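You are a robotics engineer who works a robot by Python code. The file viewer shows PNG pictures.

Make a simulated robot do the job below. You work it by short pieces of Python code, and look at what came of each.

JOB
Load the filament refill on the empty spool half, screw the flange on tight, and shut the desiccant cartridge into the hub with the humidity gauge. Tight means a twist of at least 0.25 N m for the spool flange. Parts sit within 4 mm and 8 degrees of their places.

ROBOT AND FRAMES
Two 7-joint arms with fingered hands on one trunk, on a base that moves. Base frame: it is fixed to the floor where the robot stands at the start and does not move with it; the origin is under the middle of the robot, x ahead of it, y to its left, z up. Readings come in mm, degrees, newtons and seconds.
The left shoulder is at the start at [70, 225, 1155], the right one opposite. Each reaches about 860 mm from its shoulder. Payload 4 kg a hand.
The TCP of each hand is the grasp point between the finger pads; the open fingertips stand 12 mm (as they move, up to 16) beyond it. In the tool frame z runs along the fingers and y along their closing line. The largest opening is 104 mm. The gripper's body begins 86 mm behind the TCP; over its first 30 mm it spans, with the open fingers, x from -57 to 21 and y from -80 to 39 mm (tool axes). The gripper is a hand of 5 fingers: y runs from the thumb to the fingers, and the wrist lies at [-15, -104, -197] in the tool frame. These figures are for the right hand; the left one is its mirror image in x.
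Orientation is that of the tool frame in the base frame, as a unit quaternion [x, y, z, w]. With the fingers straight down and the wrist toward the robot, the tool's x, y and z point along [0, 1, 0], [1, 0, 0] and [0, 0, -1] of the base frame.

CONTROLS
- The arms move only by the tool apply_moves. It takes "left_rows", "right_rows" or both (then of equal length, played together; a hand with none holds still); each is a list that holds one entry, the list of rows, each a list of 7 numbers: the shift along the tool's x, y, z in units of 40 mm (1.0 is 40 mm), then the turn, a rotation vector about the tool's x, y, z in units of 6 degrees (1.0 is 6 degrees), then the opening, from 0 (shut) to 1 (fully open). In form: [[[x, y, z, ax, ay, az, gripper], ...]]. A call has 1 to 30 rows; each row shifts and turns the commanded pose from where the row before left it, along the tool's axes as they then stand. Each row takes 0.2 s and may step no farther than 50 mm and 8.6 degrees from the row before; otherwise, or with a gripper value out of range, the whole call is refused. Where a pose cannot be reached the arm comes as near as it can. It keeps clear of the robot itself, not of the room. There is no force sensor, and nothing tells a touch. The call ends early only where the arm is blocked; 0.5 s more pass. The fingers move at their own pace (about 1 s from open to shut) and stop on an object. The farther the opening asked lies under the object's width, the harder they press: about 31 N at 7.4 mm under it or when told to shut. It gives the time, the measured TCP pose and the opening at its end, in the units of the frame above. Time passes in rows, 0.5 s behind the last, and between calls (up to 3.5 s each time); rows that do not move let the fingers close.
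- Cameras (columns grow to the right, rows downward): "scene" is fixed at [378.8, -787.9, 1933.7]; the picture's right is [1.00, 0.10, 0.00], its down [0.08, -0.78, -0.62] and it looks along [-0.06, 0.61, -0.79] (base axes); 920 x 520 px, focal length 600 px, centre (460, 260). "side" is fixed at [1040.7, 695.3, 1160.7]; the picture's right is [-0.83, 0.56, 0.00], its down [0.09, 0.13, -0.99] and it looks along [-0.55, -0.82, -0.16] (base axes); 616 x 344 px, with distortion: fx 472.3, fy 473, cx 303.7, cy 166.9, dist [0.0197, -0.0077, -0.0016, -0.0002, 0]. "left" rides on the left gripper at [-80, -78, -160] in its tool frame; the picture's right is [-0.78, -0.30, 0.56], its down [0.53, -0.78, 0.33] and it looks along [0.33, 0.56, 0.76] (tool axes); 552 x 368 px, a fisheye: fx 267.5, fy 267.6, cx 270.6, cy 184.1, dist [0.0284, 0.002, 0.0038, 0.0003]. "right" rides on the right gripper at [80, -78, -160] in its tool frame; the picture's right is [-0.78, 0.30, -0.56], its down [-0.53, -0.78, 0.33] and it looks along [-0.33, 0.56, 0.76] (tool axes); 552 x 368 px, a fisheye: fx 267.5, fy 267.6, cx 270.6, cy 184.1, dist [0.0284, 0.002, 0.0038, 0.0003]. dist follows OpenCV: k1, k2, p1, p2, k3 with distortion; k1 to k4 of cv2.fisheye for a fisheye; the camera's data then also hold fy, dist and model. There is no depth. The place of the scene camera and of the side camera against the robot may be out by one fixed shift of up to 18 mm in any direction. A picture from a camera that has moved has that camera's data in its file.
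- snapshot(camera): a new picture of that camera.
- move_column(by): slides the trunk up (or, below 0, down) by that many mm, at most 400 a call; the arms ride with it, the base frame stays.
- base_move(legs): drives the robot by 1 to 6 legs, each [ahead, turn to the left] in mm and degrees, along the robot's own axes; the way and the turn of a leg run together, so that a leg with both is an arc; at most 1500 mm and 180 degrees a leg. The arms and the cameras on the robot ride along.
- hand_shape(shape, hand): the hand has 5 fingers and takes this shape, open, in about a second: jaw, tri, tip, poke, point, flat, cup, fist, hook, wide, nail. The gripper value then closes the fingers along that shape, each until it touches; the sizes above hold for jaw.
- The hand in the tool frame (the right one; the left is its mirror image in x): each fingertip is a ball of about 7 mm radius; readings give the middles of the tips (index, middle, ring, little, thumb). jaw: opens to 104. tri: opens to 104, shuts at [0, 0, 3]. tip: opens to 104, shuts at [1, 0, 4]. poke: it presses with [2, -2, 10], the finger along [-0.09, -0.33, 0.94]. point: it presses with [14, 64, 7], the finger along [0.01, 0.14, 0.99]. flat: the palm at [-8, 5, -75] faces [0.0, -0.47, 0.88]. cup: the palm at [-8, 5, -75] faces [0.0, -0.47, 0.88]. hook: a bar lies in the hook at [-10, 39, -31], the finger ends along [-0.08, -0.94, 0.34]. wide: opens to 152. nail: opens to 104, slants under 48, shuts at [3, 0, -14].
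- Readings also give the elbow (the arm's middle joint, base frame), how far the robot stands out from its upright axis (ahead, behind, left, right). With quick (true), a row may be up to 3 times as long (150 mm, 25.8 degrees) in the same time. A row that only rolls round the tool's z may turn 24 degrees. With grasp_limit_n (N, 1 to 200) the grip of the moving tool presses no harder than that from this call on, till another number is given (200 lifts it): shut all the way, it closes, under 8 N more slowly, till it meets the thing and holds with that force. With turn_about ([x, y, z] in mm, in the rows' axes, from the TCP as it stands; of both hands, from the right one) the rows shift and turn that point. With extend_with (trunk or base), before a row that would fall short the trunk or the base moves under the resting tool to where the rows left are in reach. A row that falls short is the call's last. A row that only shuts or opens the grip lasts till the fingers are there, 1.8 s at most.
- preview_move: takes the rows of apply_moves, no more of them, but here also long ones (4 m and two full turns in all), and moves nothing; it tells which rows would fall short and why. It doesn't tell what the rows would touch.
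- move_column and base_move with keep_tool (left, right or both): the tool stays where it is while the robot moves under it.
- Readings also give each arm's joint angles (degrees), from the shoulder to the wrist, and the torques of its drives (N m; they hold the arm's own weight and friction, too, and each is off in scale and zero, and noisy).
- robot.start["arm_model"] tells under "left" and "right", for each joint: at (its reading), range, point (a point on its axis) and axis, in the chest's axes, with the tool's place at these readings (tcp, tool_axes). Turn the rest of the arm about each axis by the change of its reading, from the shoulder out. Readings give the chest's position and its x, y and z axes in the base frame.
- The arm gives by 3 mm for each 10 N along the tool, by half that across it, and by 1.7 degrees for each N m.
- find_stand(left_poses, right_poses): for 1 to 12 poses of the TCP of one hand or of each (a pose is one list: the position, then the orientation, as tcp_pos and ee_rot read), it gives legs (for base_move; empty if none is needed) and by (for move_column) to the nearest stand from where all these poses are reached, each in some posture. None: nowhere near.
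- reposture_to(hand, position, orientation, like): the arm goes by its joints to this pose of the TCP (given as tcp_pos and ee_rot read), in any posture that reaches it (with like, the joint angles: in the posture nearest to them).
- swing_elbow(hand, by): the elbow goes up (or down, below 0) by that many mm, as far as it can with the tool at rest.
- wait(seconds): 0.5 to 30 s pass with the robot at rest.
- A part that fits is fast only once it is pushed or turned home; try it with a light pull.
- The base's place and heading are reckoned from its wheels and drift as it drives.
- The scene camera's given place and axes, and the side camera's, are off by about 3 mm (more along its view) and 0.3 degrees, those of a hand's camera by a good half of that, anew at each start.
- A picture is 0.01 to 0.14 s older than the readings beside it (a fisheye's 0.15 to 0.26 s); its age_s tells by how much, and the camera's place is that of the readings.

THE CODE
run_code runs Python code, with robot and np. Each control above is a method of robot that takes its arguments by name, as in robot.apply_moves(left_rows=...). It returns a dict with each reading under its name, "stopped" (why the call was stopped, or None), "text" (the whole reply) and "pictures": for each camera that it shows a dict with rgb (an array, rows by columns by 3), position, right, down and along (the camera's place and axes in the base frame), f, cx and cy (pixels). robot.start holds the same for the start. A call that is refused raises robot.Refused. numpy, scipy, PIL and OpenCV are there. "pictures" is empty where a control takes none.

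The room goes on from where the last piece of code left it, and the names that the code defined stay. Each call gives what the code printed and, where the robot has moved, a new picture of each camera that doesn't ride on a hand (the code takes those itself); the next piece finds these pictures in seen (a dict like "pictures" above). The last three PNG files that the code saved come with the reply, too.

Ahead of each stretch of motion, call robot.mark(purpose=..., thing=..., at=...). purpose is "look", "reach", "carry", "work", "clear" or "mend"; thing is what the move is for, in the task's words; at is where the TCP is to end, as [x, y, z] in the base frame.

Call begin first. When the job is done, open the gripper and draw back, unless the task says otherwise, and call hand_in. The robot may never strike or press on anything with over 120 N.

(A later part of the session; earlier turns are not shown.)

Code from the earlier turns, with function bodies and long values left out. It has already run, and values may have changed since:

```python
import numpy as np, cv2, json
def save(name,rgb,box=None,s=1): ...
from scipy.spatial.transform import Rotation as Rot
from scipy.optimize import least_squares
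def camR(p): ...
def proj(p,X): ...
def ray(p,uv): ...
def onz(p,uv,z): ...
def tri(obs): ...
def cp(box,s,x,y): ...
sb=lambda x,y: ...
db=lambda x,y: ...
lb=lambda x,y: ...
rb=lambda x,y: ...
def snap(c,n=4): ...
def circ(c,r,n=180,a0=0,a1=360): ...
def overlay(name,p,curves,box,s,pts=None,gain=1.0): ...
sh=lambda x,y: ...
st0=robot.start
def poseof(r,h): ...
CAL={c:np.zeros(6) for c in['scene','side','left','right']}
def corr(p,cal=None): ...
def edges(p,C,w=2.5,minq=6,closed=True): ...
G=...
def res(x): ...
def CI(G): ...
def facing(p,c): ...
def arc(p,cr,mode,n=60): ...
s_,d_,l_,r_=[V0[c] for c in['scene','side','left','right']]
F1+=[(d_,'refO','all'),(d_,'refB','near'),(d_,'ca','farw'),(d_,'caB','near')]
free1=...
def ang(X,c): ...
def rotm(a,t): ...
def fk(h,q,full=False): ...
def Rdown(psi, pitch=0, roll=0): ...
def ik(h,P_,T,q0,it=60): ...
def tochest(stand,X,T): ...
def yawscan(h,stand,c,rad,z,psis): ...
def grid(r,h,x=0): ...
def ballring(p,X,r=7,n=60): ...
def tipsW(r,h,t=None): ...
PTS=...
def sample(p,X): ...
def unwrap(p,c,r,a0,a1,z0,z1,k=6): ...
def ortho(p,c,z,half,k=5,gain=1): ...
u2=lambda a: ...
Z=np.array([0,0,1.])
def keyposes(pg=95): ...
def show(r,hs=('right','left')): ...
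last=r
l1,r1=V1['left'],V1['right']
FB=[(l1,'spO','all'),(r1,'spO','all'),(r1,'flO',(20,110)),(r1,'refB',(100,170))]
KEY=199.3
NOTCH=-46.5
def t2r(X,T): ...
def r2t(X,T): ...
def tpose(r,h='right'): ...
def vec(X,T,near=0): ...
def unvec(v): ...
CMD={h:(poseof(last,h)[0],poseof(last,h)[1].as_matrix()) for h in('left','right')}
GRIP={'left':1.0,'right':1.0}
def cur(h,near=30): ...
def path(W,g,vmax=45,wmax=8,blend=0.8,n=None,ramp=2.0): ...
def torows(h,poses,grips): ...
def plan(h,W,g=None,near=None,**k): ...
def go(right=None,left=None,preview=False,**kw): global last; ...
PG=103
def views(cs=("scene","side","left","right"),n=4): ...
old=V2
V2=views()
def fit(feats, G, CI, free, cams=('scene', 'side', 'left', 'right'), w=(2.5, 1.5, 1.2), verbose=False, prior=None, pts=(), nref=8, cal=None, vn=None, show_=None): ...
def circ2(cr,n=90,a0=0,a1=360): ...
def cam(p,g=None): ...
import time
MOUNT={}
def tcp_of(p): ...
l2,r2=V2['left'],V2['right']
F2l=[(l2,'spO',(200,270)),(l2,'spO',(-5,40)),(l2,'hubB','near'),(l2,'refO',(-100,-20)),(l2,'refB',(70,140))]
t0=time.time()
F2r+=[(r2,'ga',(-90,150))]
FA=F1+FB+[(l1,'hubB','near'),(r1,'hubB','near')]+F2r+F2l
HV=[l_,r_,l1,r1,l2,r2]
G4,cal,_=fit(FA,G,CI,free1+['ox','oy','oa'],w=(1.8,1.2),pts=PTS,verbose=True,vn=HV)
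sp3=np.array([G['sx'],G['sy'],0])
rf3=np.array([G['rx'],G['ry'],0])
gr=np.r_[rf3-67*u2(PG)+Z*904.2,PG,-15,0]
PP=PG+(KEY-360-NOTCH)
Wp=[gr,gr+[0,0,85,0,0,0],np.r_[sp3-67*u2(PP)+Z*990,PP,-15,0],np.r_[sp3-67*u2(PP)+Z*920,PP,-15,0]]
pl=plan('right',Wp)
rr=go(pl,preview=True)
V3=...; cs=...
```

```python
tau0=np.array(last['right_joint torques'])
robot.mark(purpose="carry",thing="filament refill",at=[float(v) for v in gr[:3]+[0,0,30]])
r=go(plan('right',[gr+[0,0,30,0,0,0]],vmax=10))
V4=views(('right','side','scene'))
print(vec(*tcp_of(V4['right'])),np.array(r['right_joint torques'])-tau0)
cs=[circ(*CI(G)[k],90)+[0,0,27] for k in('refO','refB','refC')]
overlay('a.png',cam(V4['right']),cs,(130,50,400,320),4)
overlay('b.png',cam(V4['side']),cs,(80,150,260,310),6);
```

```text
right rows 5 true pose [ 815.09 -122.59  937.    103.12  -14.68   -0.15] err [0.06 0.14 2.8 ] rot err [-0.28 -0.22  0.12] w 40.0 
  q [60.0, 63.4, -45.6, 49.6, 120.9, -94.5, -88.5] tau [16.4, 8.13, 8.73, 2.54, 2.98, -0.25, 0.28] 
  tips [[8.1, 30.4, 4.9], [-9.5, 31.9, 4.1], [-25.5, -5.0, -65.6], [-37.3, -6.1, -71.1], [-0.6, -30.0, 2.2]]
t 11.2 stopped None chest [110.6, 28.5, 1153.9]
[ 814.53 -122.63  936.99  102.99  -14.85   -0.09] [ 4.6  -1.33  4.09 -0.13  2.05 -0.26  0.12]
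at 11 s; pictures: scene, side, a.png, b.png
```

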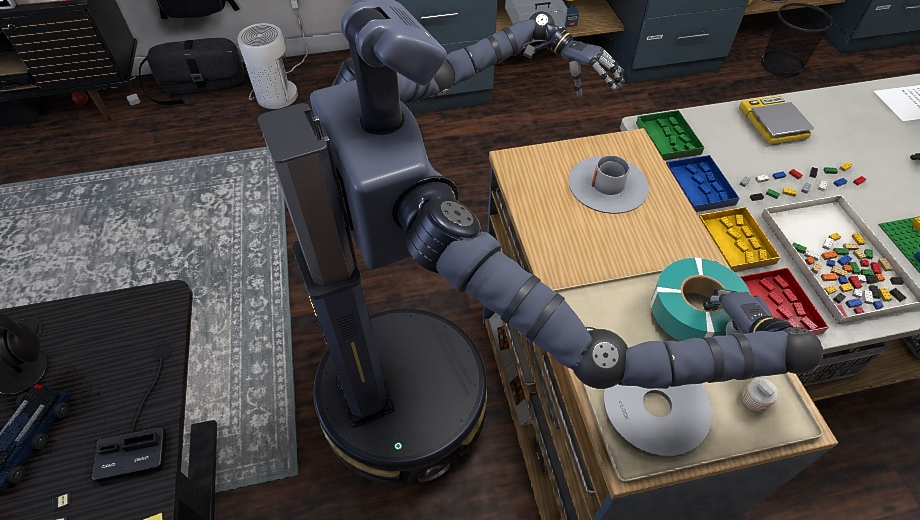

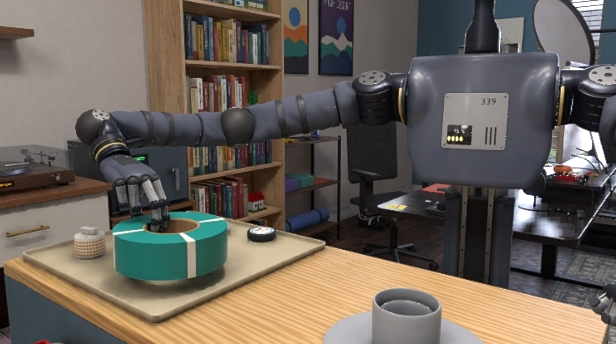

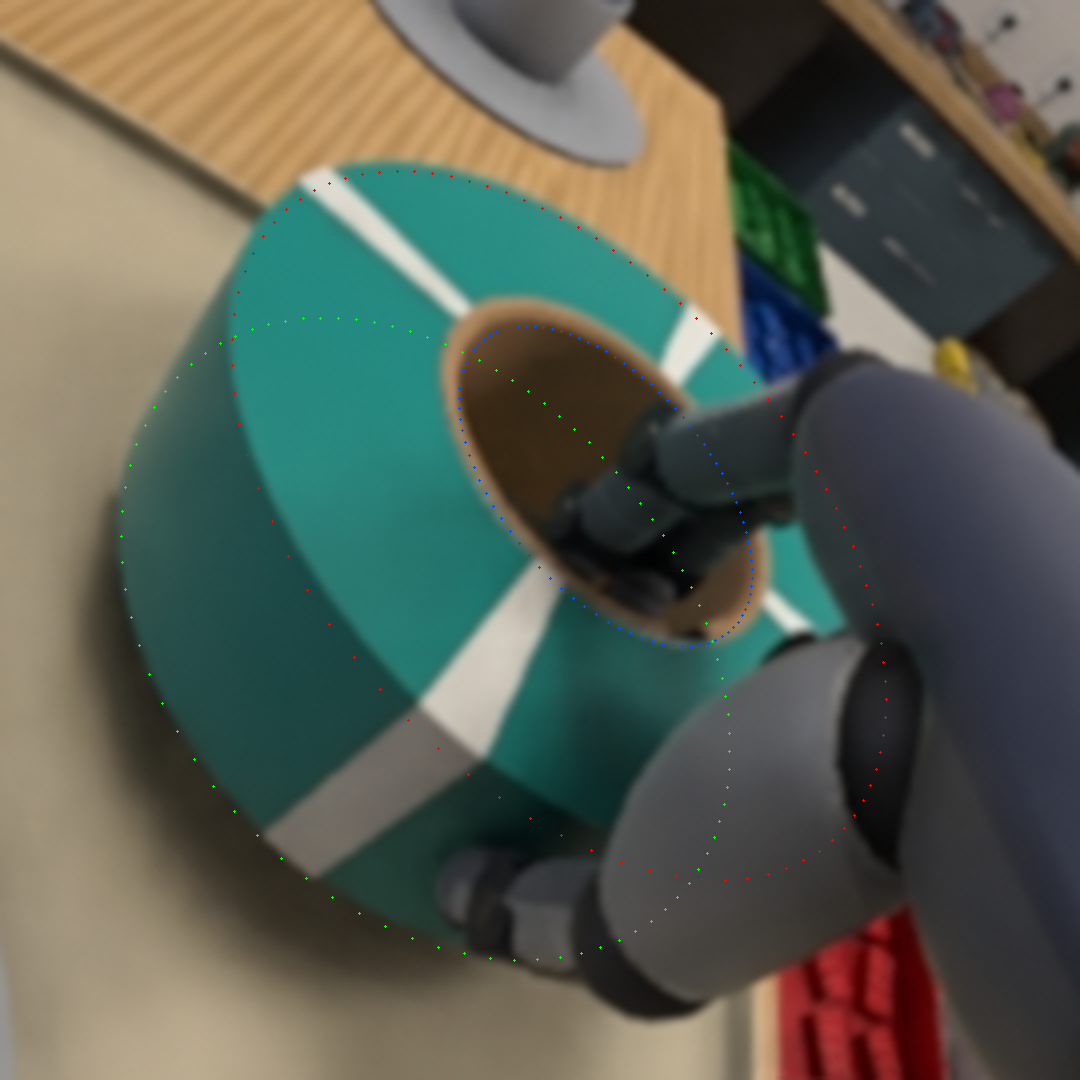

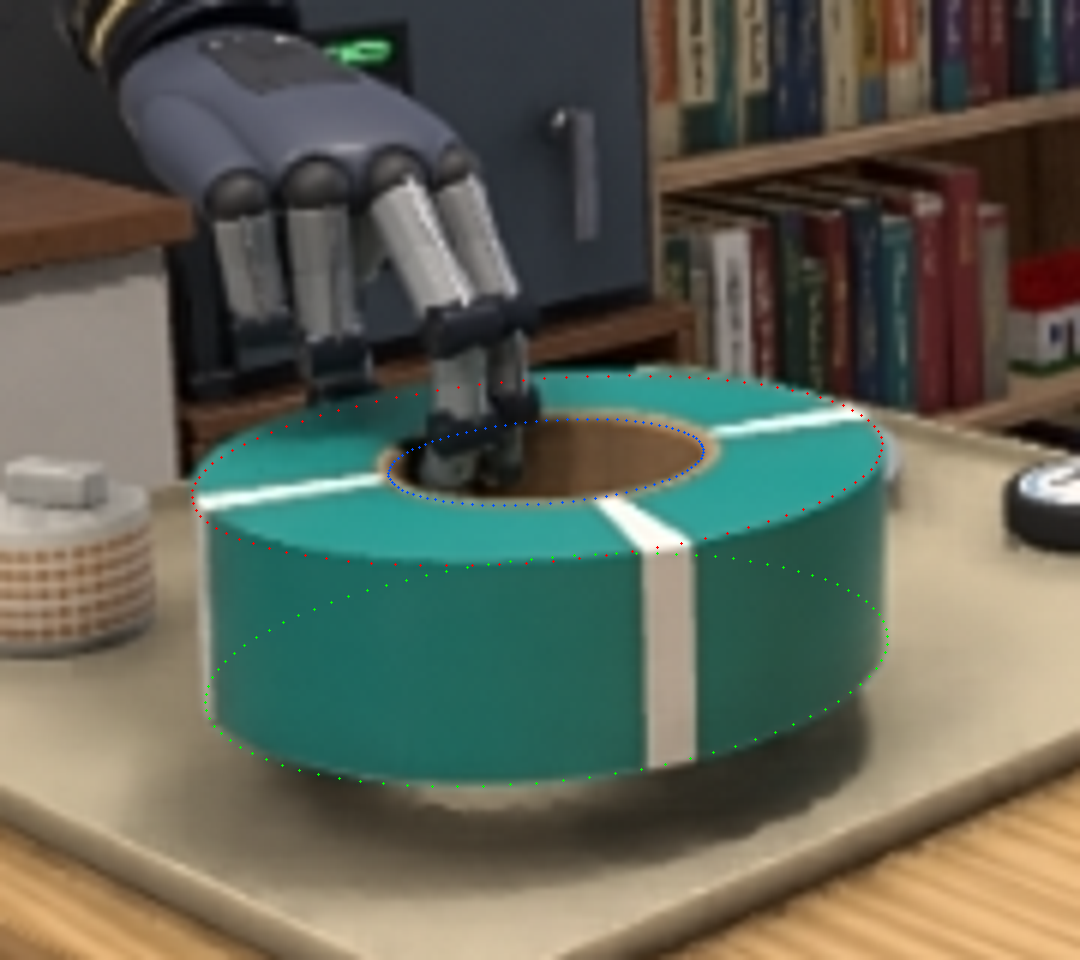

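```python
def tiltM(a,b): return Rot.from_rotvec(np.radians([a,b,0])).as_matrix()
CI0=CI
def CIh(g):
    d=CI0(g)
    if 'Hx' in g:
        M=tiltM(g['Ha'],g['Hb']);c=np.array([g['Hx'],g['Hy'],g['Hz']]);hgt=g['rz']-g['rb']
        d.update(hO=(c,g['rR'],M),hB=(c-hgt*M[:,2],g['rR'],M),hC=(c,g['rc'],M),hI=(c,g['rr'],M),hCB=(c-hgt*M[:,2],g['rc'],M))
    return d
def bands(p,c,M,guess,rs=np.arange(55,88,1.)):
    out=[]
    for a in guess:
        A=np.arange(a-10,a+10,.1);Rr,Aa=np.meshgrid(rs,np.radians(A))
        X=np.stack([Rr*np.cos(Aa),Rr*np.sin(Aa),0*Rr],-1)@M.T+c
        v=sample(p,X)[...,0].mean(1);lo=np.percentile(v,20);hi=v.max();m=v>(lo+hi)/2
        out.append((round(float(A[m].mean()),1),round(float(m.sum()*.1),1),int(hi-lo)))
    return out
def notch(p,c,M,a):
    A=np.arange(a-18,a+18,.1);Rr,Aa=np.meshgrid([43,43.5,44,44.5],np.radians(A))
    X=np.stack([Rr*np.cos(Aa),Rr*np.sin(Aa),0*Rr],-1)@M.T+c
    v=sample(p,X)[...,0].mean(1);m=v<(v.min()+np.percentile(v,70))/2
    return round(float(A[m].mean()),1),round(float(m.sum()*.1),1)
c0=np.array([G['rx'],G['ry'],G['rz']])
for p in(s_,l_,r_,r2,V3['right']): print(p['name'],bands(cam(p),c0,np.eye(3),[-2,88,178,268]),notch(cam(p),c0,np.eye(3),-47))
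Gc,_,_=fit([(V3['right'],'refC',(20,130)),(V3['right'],'refI',(100,260)),(r2,'refC',(0,180)),(r2,'refI',(120,290))],dict(G,rc=42,rr=45.5),CI0,['rc','rr'],cams=(),w=(1.5,1.2),verbose=True)
G.update(rc=Gc['rc'],rr=Gc['rr'])
G.update(Hx=G['rx'],Hy=G['ry'],Hz=G['rz']+29,Ha=-2,Hb=0)
r4,d4,s4=V4['right'],V4['side'],V4['scene']
FH=lambda r4,a:[(r4,'hO',(a-15,a+170)),(r4,'hB',(a+95,a+160)),(r4,'hC',(a-15,a+60)),(r4,'hI',(a,a+150))]
Gh,_,_=fit(FH(r4,PG)+[(d4,'hO',(-20,260)),(d4,'hB','near'),(s4,'hO',(30,250))],G,CIh,['Hx','Hy','Hz','Ha','Hb'],cams=(),w=(5,3,1.5,1.2),verbose=True,vn=[r4])
G.update(Gh)
cH=np.array([G['Hx'],G['Hy'],G['Hz']]);MH=tiltM(G['Ha'],G['Hb'])
for p in(r4,s4,d4): print(p['name'],bands(cam(p),cH,MH,[-2,88,178,268]),notch(cam(p),cH,MH,-47))
X,T=tcp_of(r4);print('coil top centre in tool',T.T@(cH-X),'axis in tool',T.T@MH[:,2])
cs=[circ2(CIh(G)[k]) for k in('hO','hB','hC','hI')]
overlay('a.png',cam(r4),cs,(130,50,400,320),4);
```

```text
scene [(-1.5, 8.5, 151), (87.9, 8.2, 181), (177.4, 8.5, 183), (268.1, 8.5, 160)] (-46.0, 15.3)
left [(-1.7, 8.9, 180), (87.5, 8.8, 176), (177.9, 8.9, 181), (268.3, 8.9, 181)] (-46.5, 14.8)
right [(-1.9, 9.2, 147), (87.5, 9.2, 102), (177.8, 8.9, 138), (268.2, 9.5, 130)] (-46.9, 13.7)
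right [(-1.1, 8.9, 65), (89.0, 6.6, 178), (177.2, 8.9, 172), (268.0, 8.7, 161)] (-46.0, 14.4)
right [(-8.8, 6.5, 14), (87.8, 8.3, 180), (173.8, 9.1, 179), (268.3, 9.0, 167)] (-39.6, 7.0)
right refC 15 / 37 0.22 0.22 | right refI 11 / 57 -0.14 0.38 | right refC 47 / 51 -0.45 0.57 | right refI 48 / 59 0.18 0.29 | []
rc=42.0(0.2), rr=45.9(0.1)
right hO 62 / 70 0.62 0.62 | right hB 54 / 56 -0.05 0.11 | right hC 20 / 23 -0.51 0.51 | right hI 28 / 51 0.10 0.27 | side hO 68 / 70 -0.14 0.32 | side hB 57 / 58 0.28 0.30 | scene hO 65 / 70 0.11 0.23 | []
Hx=798.8(0.3), Hy=-57.6(0.3), Hz=947.9(0.2), Ha=-1.4(0.1), Hb=-0.9(0.2)
view noise [('right', [-0.08, 1.11, -0.04, -0.12, 0.02, -0.01])]
right [(4.1, 6.4, 24), (89.1, 8.3, 182), (177.2, 9.2, 175), (268.9, 8.7, 170)] (-43.0, 11.7)
scene [(-7.5, 9.2, 4), (88.8, 8.5, 186), (179.1, 8.5, 188), (269.4, 8.4, 180)] (-38.7, 18.7)
side [(-2.1, 8.6, 154), (89.5, 8.9, 194), (179.1, 9.1, 147), (273.2, 9.6, 54)] (-48.1, 11.7)
coil top centre in tool [ 0.72 67.43  6.61] axis in tool [ 0.01  0.28 -0.96]
at 11 s; pictures: a.png
```

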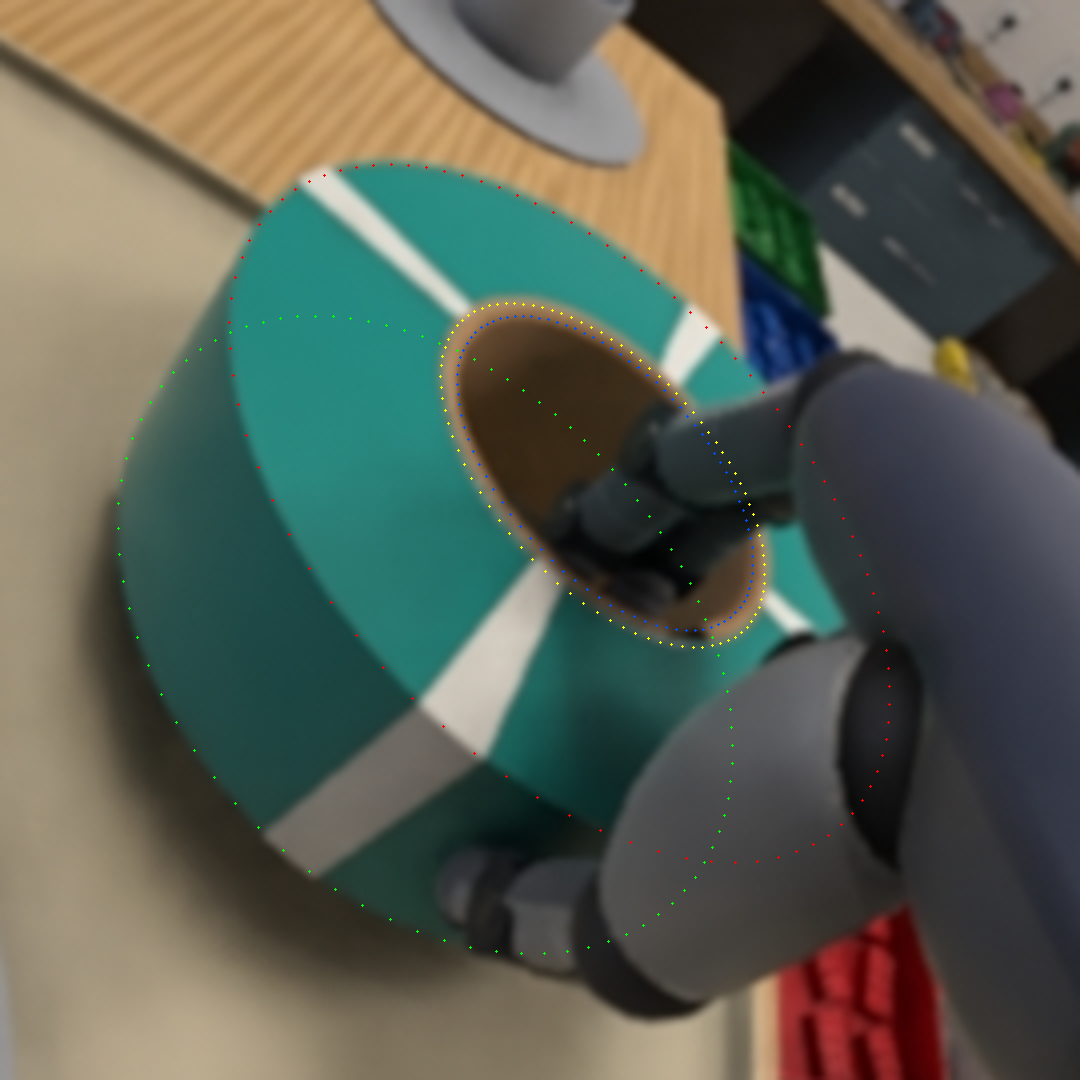

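```python
def planp(h,off,W,g=None,near=None,**k):
    # waypoints are for a point that rides with the tool at off
    off=np.array(off,float);W=[np.array(w_,float) for w_ in W]
    v0=cur(h,W[0][3] if near is None else near);X,T=unvec(v0);v0[:3]=X+T@off
    if g is None: g=[GRIP[h]]*len(W)
    A=path([v0]+W,[GRIP[h]]+list(g),**k);ps=[unvec(a) for a in A]
    return [(X-T@off,T) for X,T in ps],A[:,6]
Rz_=lambda a:rotm([0,0,1],np.radians(a))
X,T=tcp_of(r4)
offH=T.T@(cH-X);RH=T.T@MH@Rz_(-45.8)     # coil frame (x to the notch) in the tool
Tt=Rz_(KEY)@RH.T;vt=vec(sp3+Z*(G['hz']+18+57),Tt);print(vt)
v0=cur('right',100);v0[:3]=cH
mid=v0+(vt-v0)*0.3;mid[2]=1003
mid2=v0+(vt-v0)*0.85;mid2[2]=1006
pl=planp('right',offH,[mid,mid2,vt],near=100,vmax=34,wmax=7,ramp=3.5,blend=1.5);print(len(pl[0]))
robot.mark(purpose="carry",thing="filament refill",at=[float(v) for v in pl[0][-1][0]])
r=go(pl)
V5=views()
print(vec(*tcp_of(V5['right'])))
X,T=tcp_of(V5['right']);cH=X+T@offH;MH=T@RH;print(cH,MH[:,2],np.degrees(np.arctan2(MH[1,0],MH[0,0])))
rv=Rot.align_vectors([MH[:,2]],[Z])[0].as_rotvec(degrees=True)
G.update(Hx=cH[0],Hy=cH[1],Hz=cH[2],Ha=rv[0],Hb=rv[1])
cs=[circ2(CIh(G)[k]) for k in('hO','hB','hC','hub','hubB','spO')]
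overlay('a.png',cam(V5['right']),cs,(100,50,400,340),4);overlay('b.png',cam(V5['left']),cs,(330,0,552,220),5);overlay('c.png',cam(V5['side']),cs,(290,150,530,344),5);
```

```text
[644.28 325.55 994.44 -11.91 -16.38   0.49]
20
right rows 20 true pose [577.05 340.4  983.6  -11.52 -15.94   0.71] err [-2.    1.69  1.84] rot err [0.3  0.39 0.39] w 39.8 
  q [94.9, -3.3, -96.9, 84.5, 52.0, -114.9, 121.8] tau [21.01, 0.78, 7.83, -0.54, -2.51, -1.82, 0.28] 
  tips [[8.1, 30.4, 4.9], [-9.2, 30.7, 4.1], [-24.8, -3.2, -65.5], [-37.3, -6.1, -71.1], [0.2, -30.0, 3.1]]
t 16.1 stopped None chest [110.2, 29.4, 1153.7]
[578.31 338.53 983.97 -11.77 -15.74   0.96]
[643.7  325.43 995.92] [ 0.01 -0.01  1.  ] -160.55629954388235
at 16 s; pictures: scene, side, a.png, b.png, c.png
```

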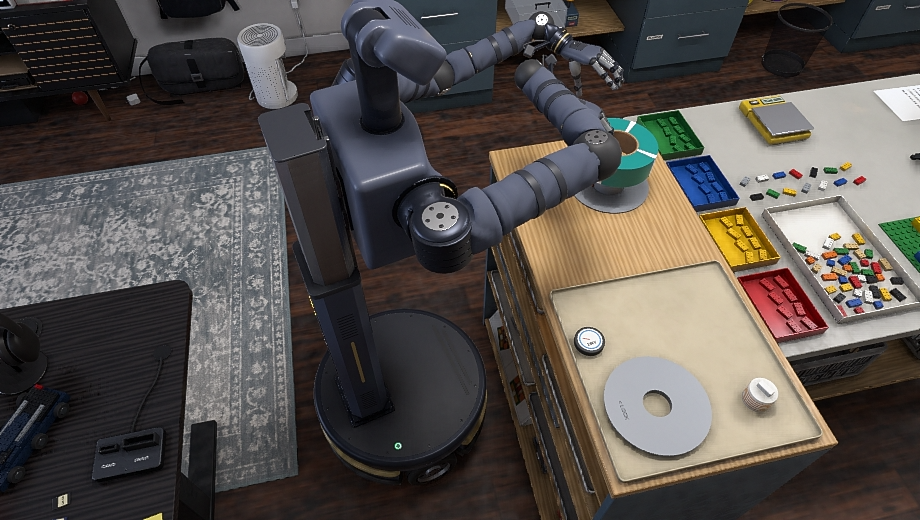

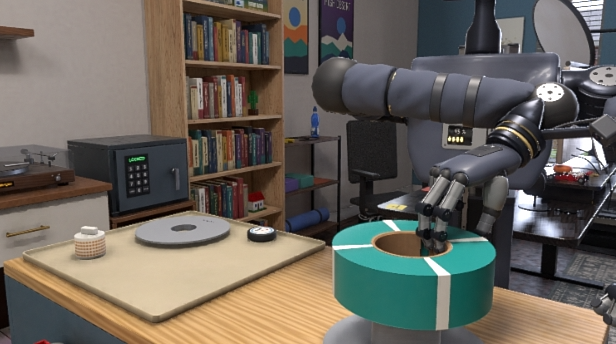

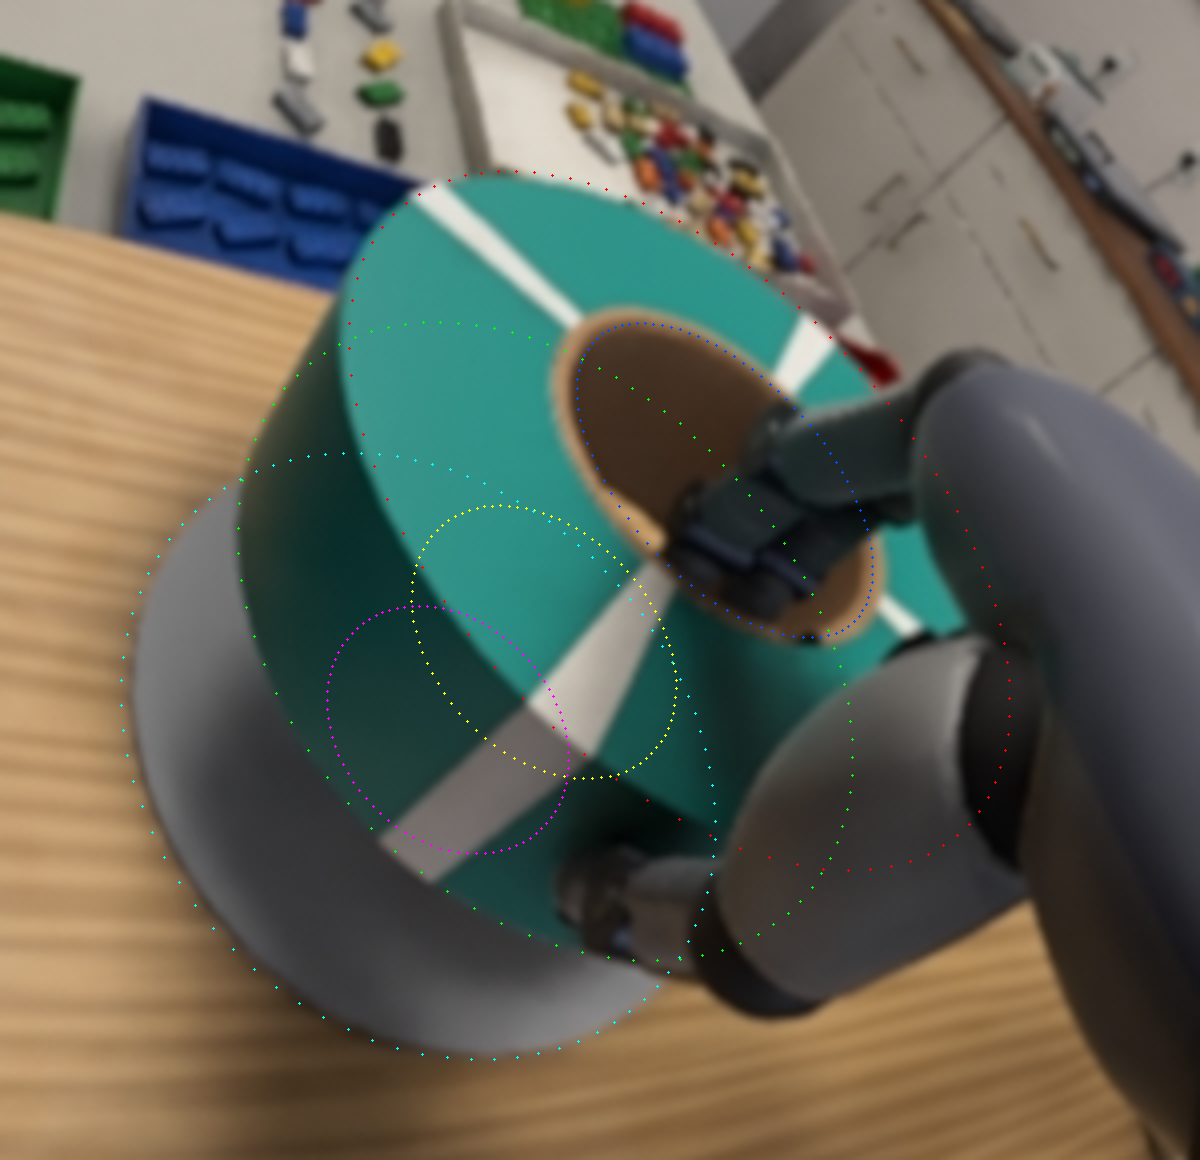

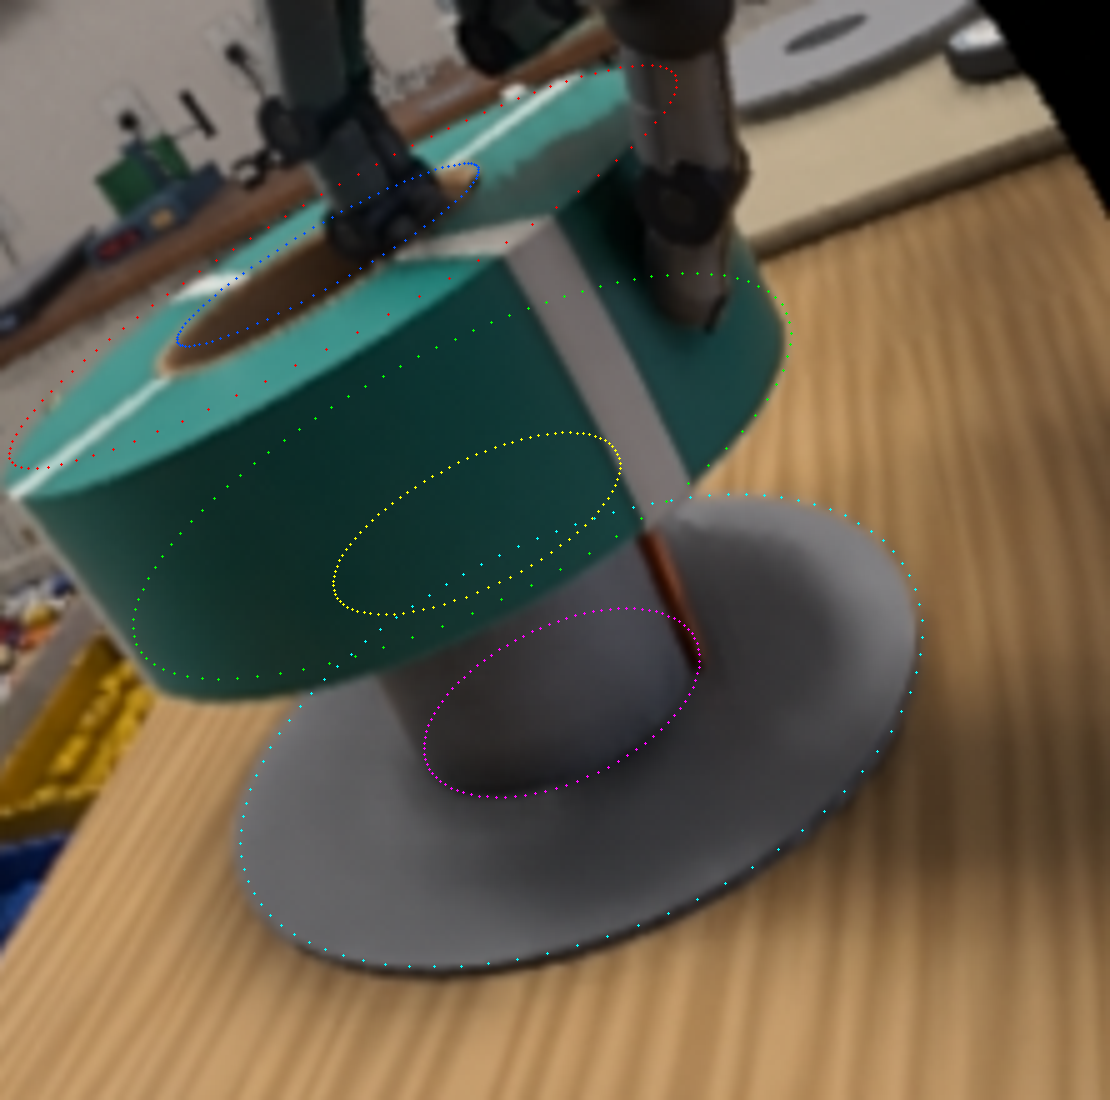

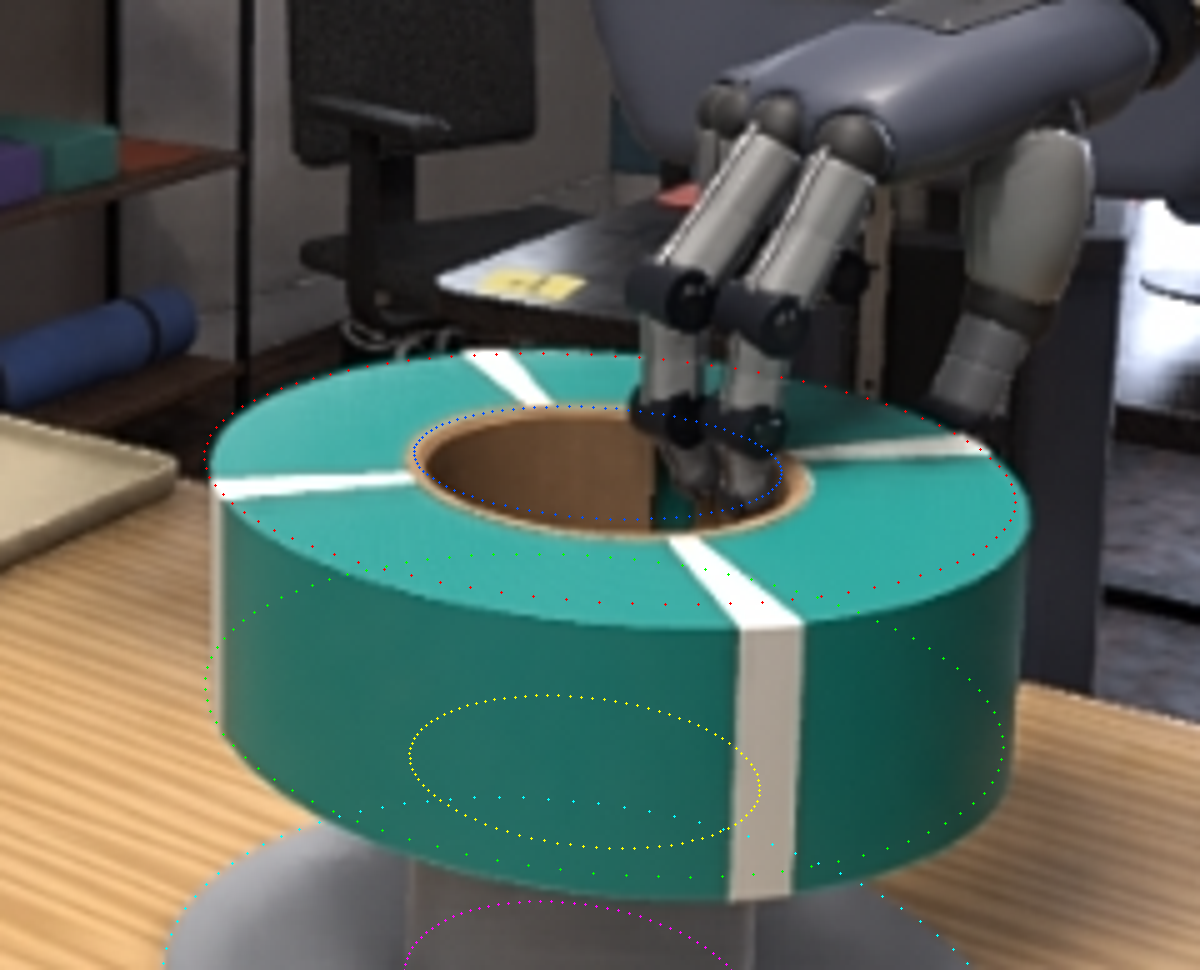

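```python
import inspect
def measure_coil(V,a,w=(6,5,3,2,1.5,1.2),verbose=False,spo=True):
    r5,l5,d5,s5=V['right'],V['left'],V['side'],V['scene']
    F=[(l5,'hO',(20,150)),(l5,'hB',(70,190)),(l5,'hO',(-40,10)),(d5,'hO',(-120,150)),(d5,'hB','near'),(s5,'hO',(-80,60)),(s5,'hB',(-130,-50))]
    F+=[(l5,'spO',(190,235)),(l5,'spO',(25,50))]
    g,_,_=fit(F,G,CIh,['Hx','Hy','Hz','Ha','Hb'],cams=(),w=w,verbose=verbose,vn=[l5])
    return g
G.update(Hx=G['Hx']+0,Hy=G['Hy']+4,Hz=G['Hz']-3)
g=measure_coil(V5,0,verbose=True);G.update(g)
cH=np.array([G['Hx'],G['Hy'],G['Hz']]);MH=tiltM(G['Ha'],G['Hb'])
for c in('side','left','scene'): print(c,bands(cam(V5[c]),cH,MH,[KEY+45-360,KEY+135-360,KEY+225-360,KEY-45]))
# right camera alone: spool and coil in its own picture
r5=V5['right']
g2,_,_=fit([(r5,'spO',(70,180))],G,CIh,['sx','sy'],cams=(),w=(4,2,1.5),verbose=True)
g3,_,_=fit(FH(r5,-12),dict(G,Hx=644,Hy=326,Hz=995),CIh,['Hx','Hy','Hz','Ha','Hb'],cams=(),w=(4,2,1.5),verbose=True)
print(bands(cam(r5),np.array([g3['Hx'],g3['Hy'],g3['Hz']]),tiltM(g3['Ha'],g3['Hb']),[KEY+135-360,KEY+225-360,KEY-45]))
cs=[circ2(CIh(G)[k]) for k in('hO','hB','hC','hub','hubB','spO')]
overlay('b.png',cam(V5['left']),cs,(320,0,552,220),5);overlay('c.png',cam(V5['side']),cs,(290,190,530,344),5);overlay('a.png',cam(V5['scene']),cs,(560,100,680,225),8);
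```

```text
left hO 61 / 64 0.10 0.11 | left hB 68 / 70 0.02 0.10 | left hO 22 / 23 -0.21 0.26 | side hO 70 / 70 0.05 0.40 | side hB 70 / 70 0.10 0.20 | scene hO 35 / 37 0.19 0.19 | scene hB 23 / 26 0.11 0.19 | left spO 17 / 17 0.10 0.20 | left spO 8 / 8 0.30 0.30 | []
Hx=643.7(0.2), Hy=328.5(0.2), Hz=994.3(0.1), Ha=-0.9(0.1), Hb=1.7(0.1)
view noise [('left', [0.91, -0.64, -0.3, 0.09, 0.12, 0.09])]
side [(-116.7, 8.4, 173), (-28.4, 8.6, 173), (64.5, 8.7, 191), (154.1, 8.6, 124)]
left [(-116.2, 9.6, 71), (-26.7, 8.8, 123), (61.9, 10.5, 75), (153.8, 8.5, 95)]
scene [(-124.9, 1.8, 8), (-26.2, 8.9, 200), (63.5, 8.7, 205), (155.2, 11.7, 10)]
right spO 65 / 70 0.03 0.59 | []
sx=646.4(0.3), sy=323.1(0.3)
right hO 67 / 70 -0.21 0.41 | right hB 47 / 55 0.00 0.10 | right hC 20 / 23 -0.08 0.23 | right hI 48 / 51 0.28 0.40 | []
Hx=645.4(0.4), Hy=326.7(0.1), Hz=995.6(0.4), Ha=-1.2(0.2), Hb=1.5(0.2)
[(-26.7, 8.7, 183), (62.9, 8.9, 168), (153.8, 8.4, 162)]
at 16 s; pictures: b.png, c.png, a.png
```

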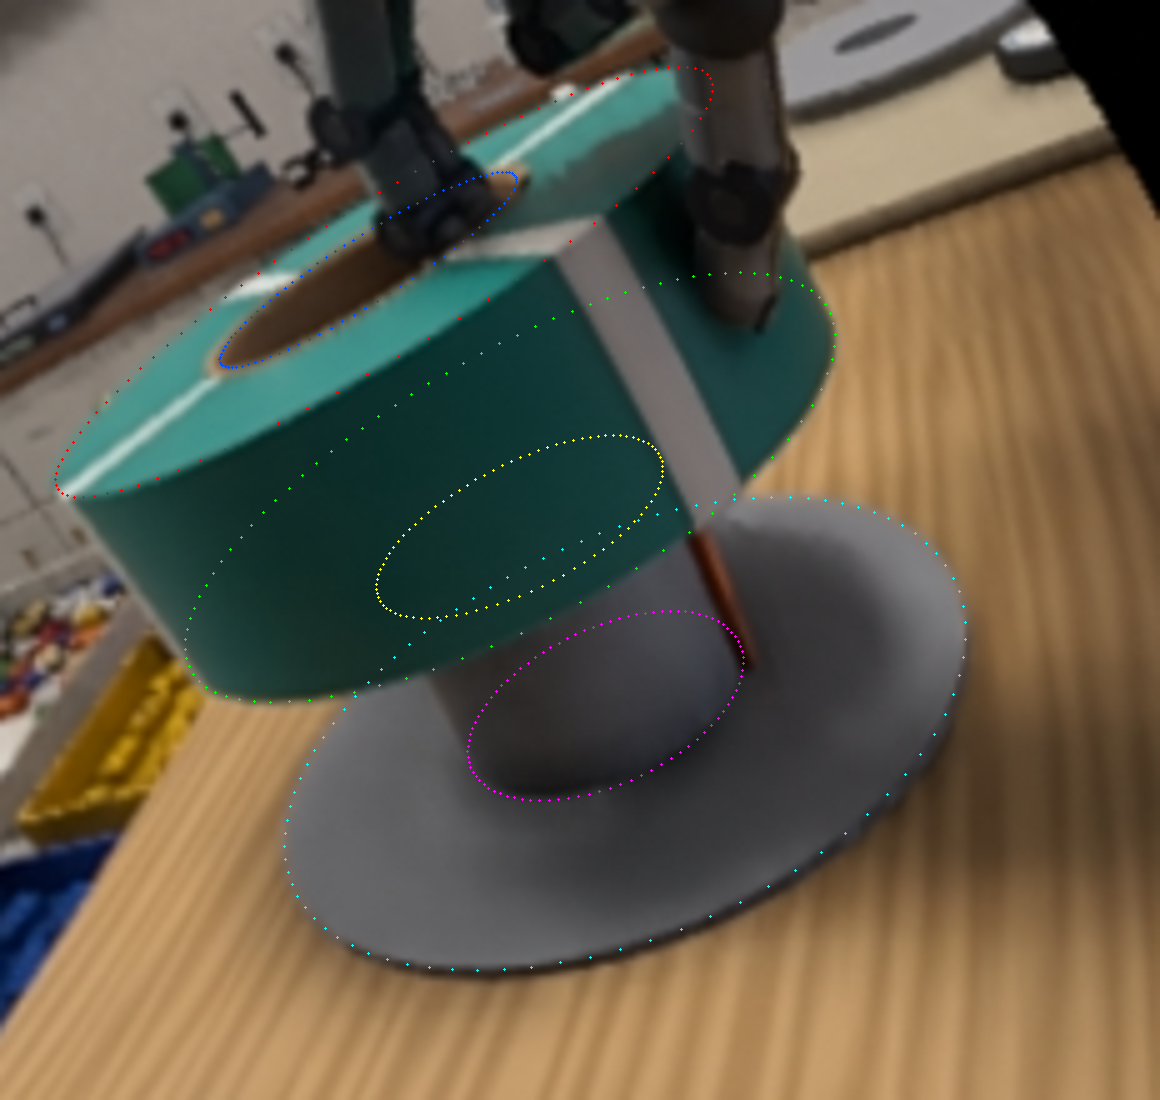

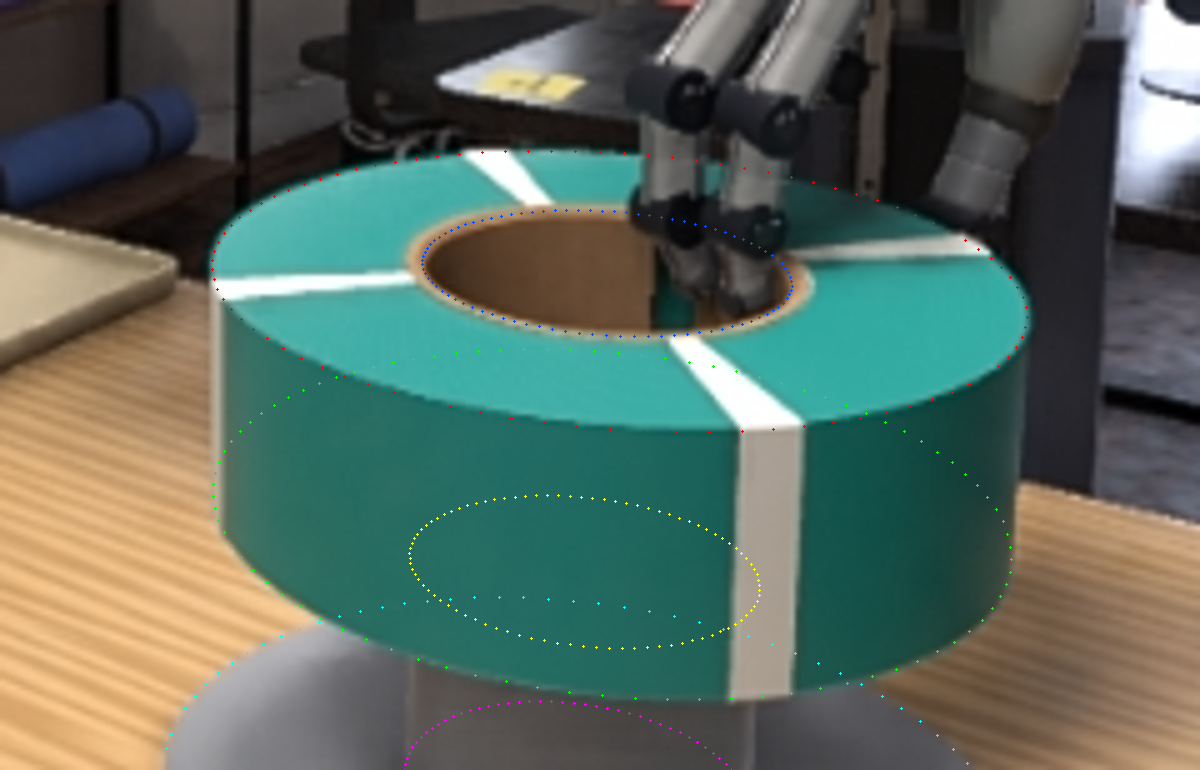

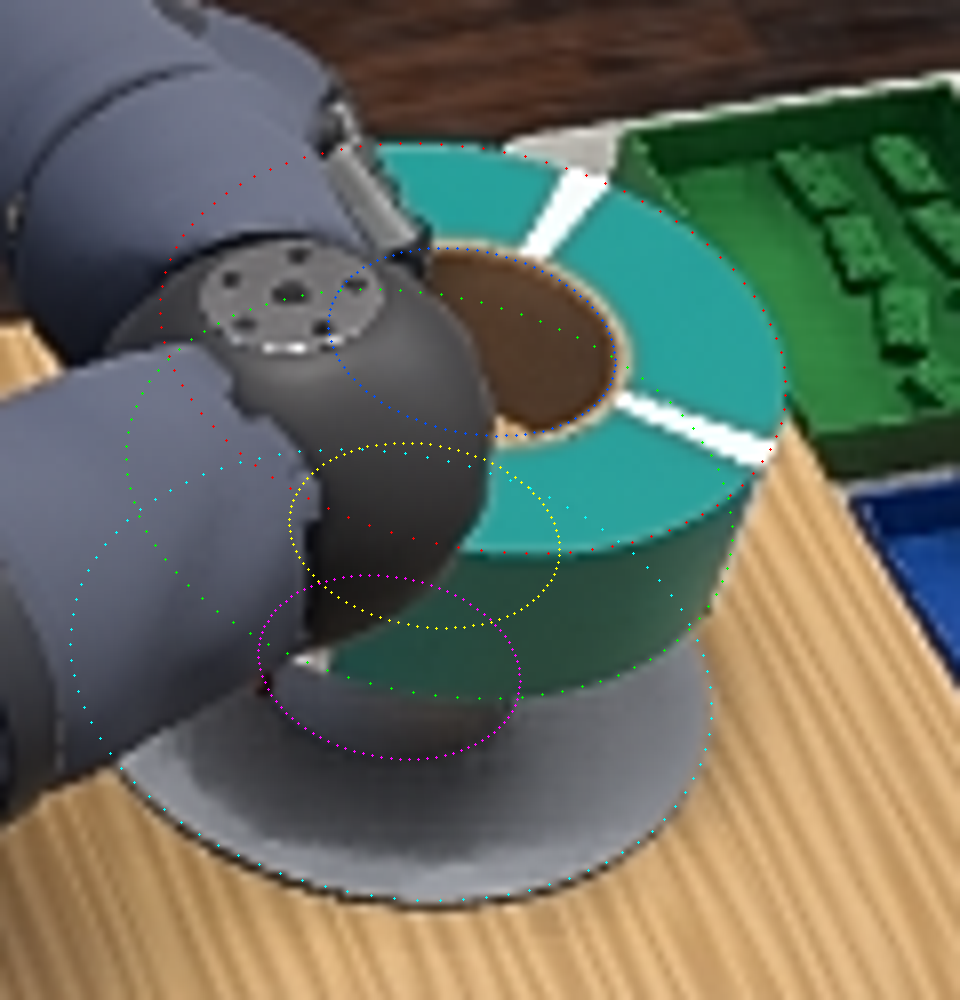

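```python
def delta(h,pivot,shift,rot):
    # new commanded pose (as a vector): turn by rot (base axes, degrees) about pivot, then shift
    X,T=r2t(*CMD[h]);M=Rot.from_rotvec(rot,degrees=True).as_matrix()
    return vec(M@(X-pivot)+pivot+shift,M@T,cur(h,NEAR)[3])
NEAR=0
tg=delta('right',cH,[0.8,-3.2,-13.5],[1.0,-1.6,0.5]);print(cur('right',0),tg)
robot.mark(purpose="carry",thing="filament refill",at=[float(v) for v in tg[:3]])
r=go(plan('right',[tg],vmax=8))
V6=views()
G.update(Hx=G['sx'],Hy=G['sy'],Hz=G['Hz']-13.5,Ha=0,Hb=0)
def coil_report(V):
    global cH,MH
    g=measure_coil(V,0,w=(4,2.5,1.5,1.2));G.update(g)
    cH=np.array([G['Hx'],G['Hy'],G['Hz']]);MH=tiltM(G['Ha'],G['Hb'])
    print('top rel',cH[:2]-sp3[:2],'bottom rel',(cH-57*MH[:,2])-sp3)
    for c in('side','left','scene'): print(c,bands(cam(V[c]),cH,MH,[KEY+45-360,KEY+135-360,KEY+225-360,KEY-45]))
    r5=V['right']
    g2,_,_=fit([(r5,'spO',(80,170))],dict(G,sx=646,sy=323.5),CIh,['sx','sy'],cams=(),w=(3,2,1.5))
    g3,_,_=fit(FH(r5,-12),dict(G,Hx=G['Hx']+1.7,Hy=G['Hy']-1.8,Hz=G['Hz']+1.3),CIh,['Hx','Hy','Hz','Ha','Hb'],cams=(),w=(3,2,1.5))
    X,T=tcp_of(r5);c_=np.array([g3['Hx'],g3['Hy'],g3['Hz']]);print('tcp',vec(X,T),'in tool',T.T@(c_-X),T.T@tiltM(g3['Ha'],g3['Hb'])[:,2])
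    cs=[circ2(CIh(G)[k]) for k in('hO','hB','hC','hub','hubB','spO')]
    overlay('b.png',cam(V['left']),cs,(320,0,552,220),5);overlay('c.png',cam(V['side']),cs,(290,190,530,344),5)
coil_report(V6)
```

```text
[579.03 338.68 981.76 -11.91 -16.38   0.49] [580.11 335.15 966.63 -11.38 -17.75   1.79]
right rows 4 true pose [579.08 334.37 969.2  -11.62 -17.65   1.71] err [-1.02 -0.79  2.57] rot err [-0.06  0.11 -0.24] w 40.0 
  q [93.5, -2.9, -98.8, 86.2, 49.7, -115.0, 124.2] tau [20.67, 0.99, 7.65, -0.56, -2.52, -1.93, 0.27] 
  tips [[8.1, 30.4, 4.9], [-9.2, 30.7, 4.1], [-24.8, -3.2, -65.5], [-37.3, -6.1, -71.1], [0.2, -30.0, 3.1]]
t 17.9 stopped None chest [110.4, 29.2, 1153.7]
Hx=645.1(0.2), Hy=323.7(0.2), Hz=981.8(0.1), Ha=-0.5(0.1), Hb=-0.7(0.1)
view noise [('left', [1.3, -0.61, -0.15, 0.09, 0.13, 0.15])]
top rel [ 0.83 -1.87] bottom rel [  1.55  -2.35 924.84]
side [(-117.1, 8.2, 159), (-27.9, 9.1, 163), (64.6, 8.8, 192), (155.5, 8.4, 118)]
left [(-115.1, 9.4, 107), (-27.0, 8.5, 146), (61.8, 10.2, 116), (153.6, 8.7, 128)]
scene [(-125.0, 1.6, 10), (-26.4, 9.1, 200), (63.7, 8.8, 205), (154.6, 6.3, 19)]
sx=645.6(0.3), sy=321.8(0.2)
Hx=646.1(0.4), Hy=321.6(0.2), Hz=983.1(0.4), Ha=-0.9(0.2), Hb=-0.5(0.2)
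tcp [579.85 333.46 968.82 -11.73 -17.76   1.78] in tool [ 2.28 68.44  7.  ] [ 0.04  0.29 -0.96]
at 18 s; pictures: scene, side, b.png, c.png
```

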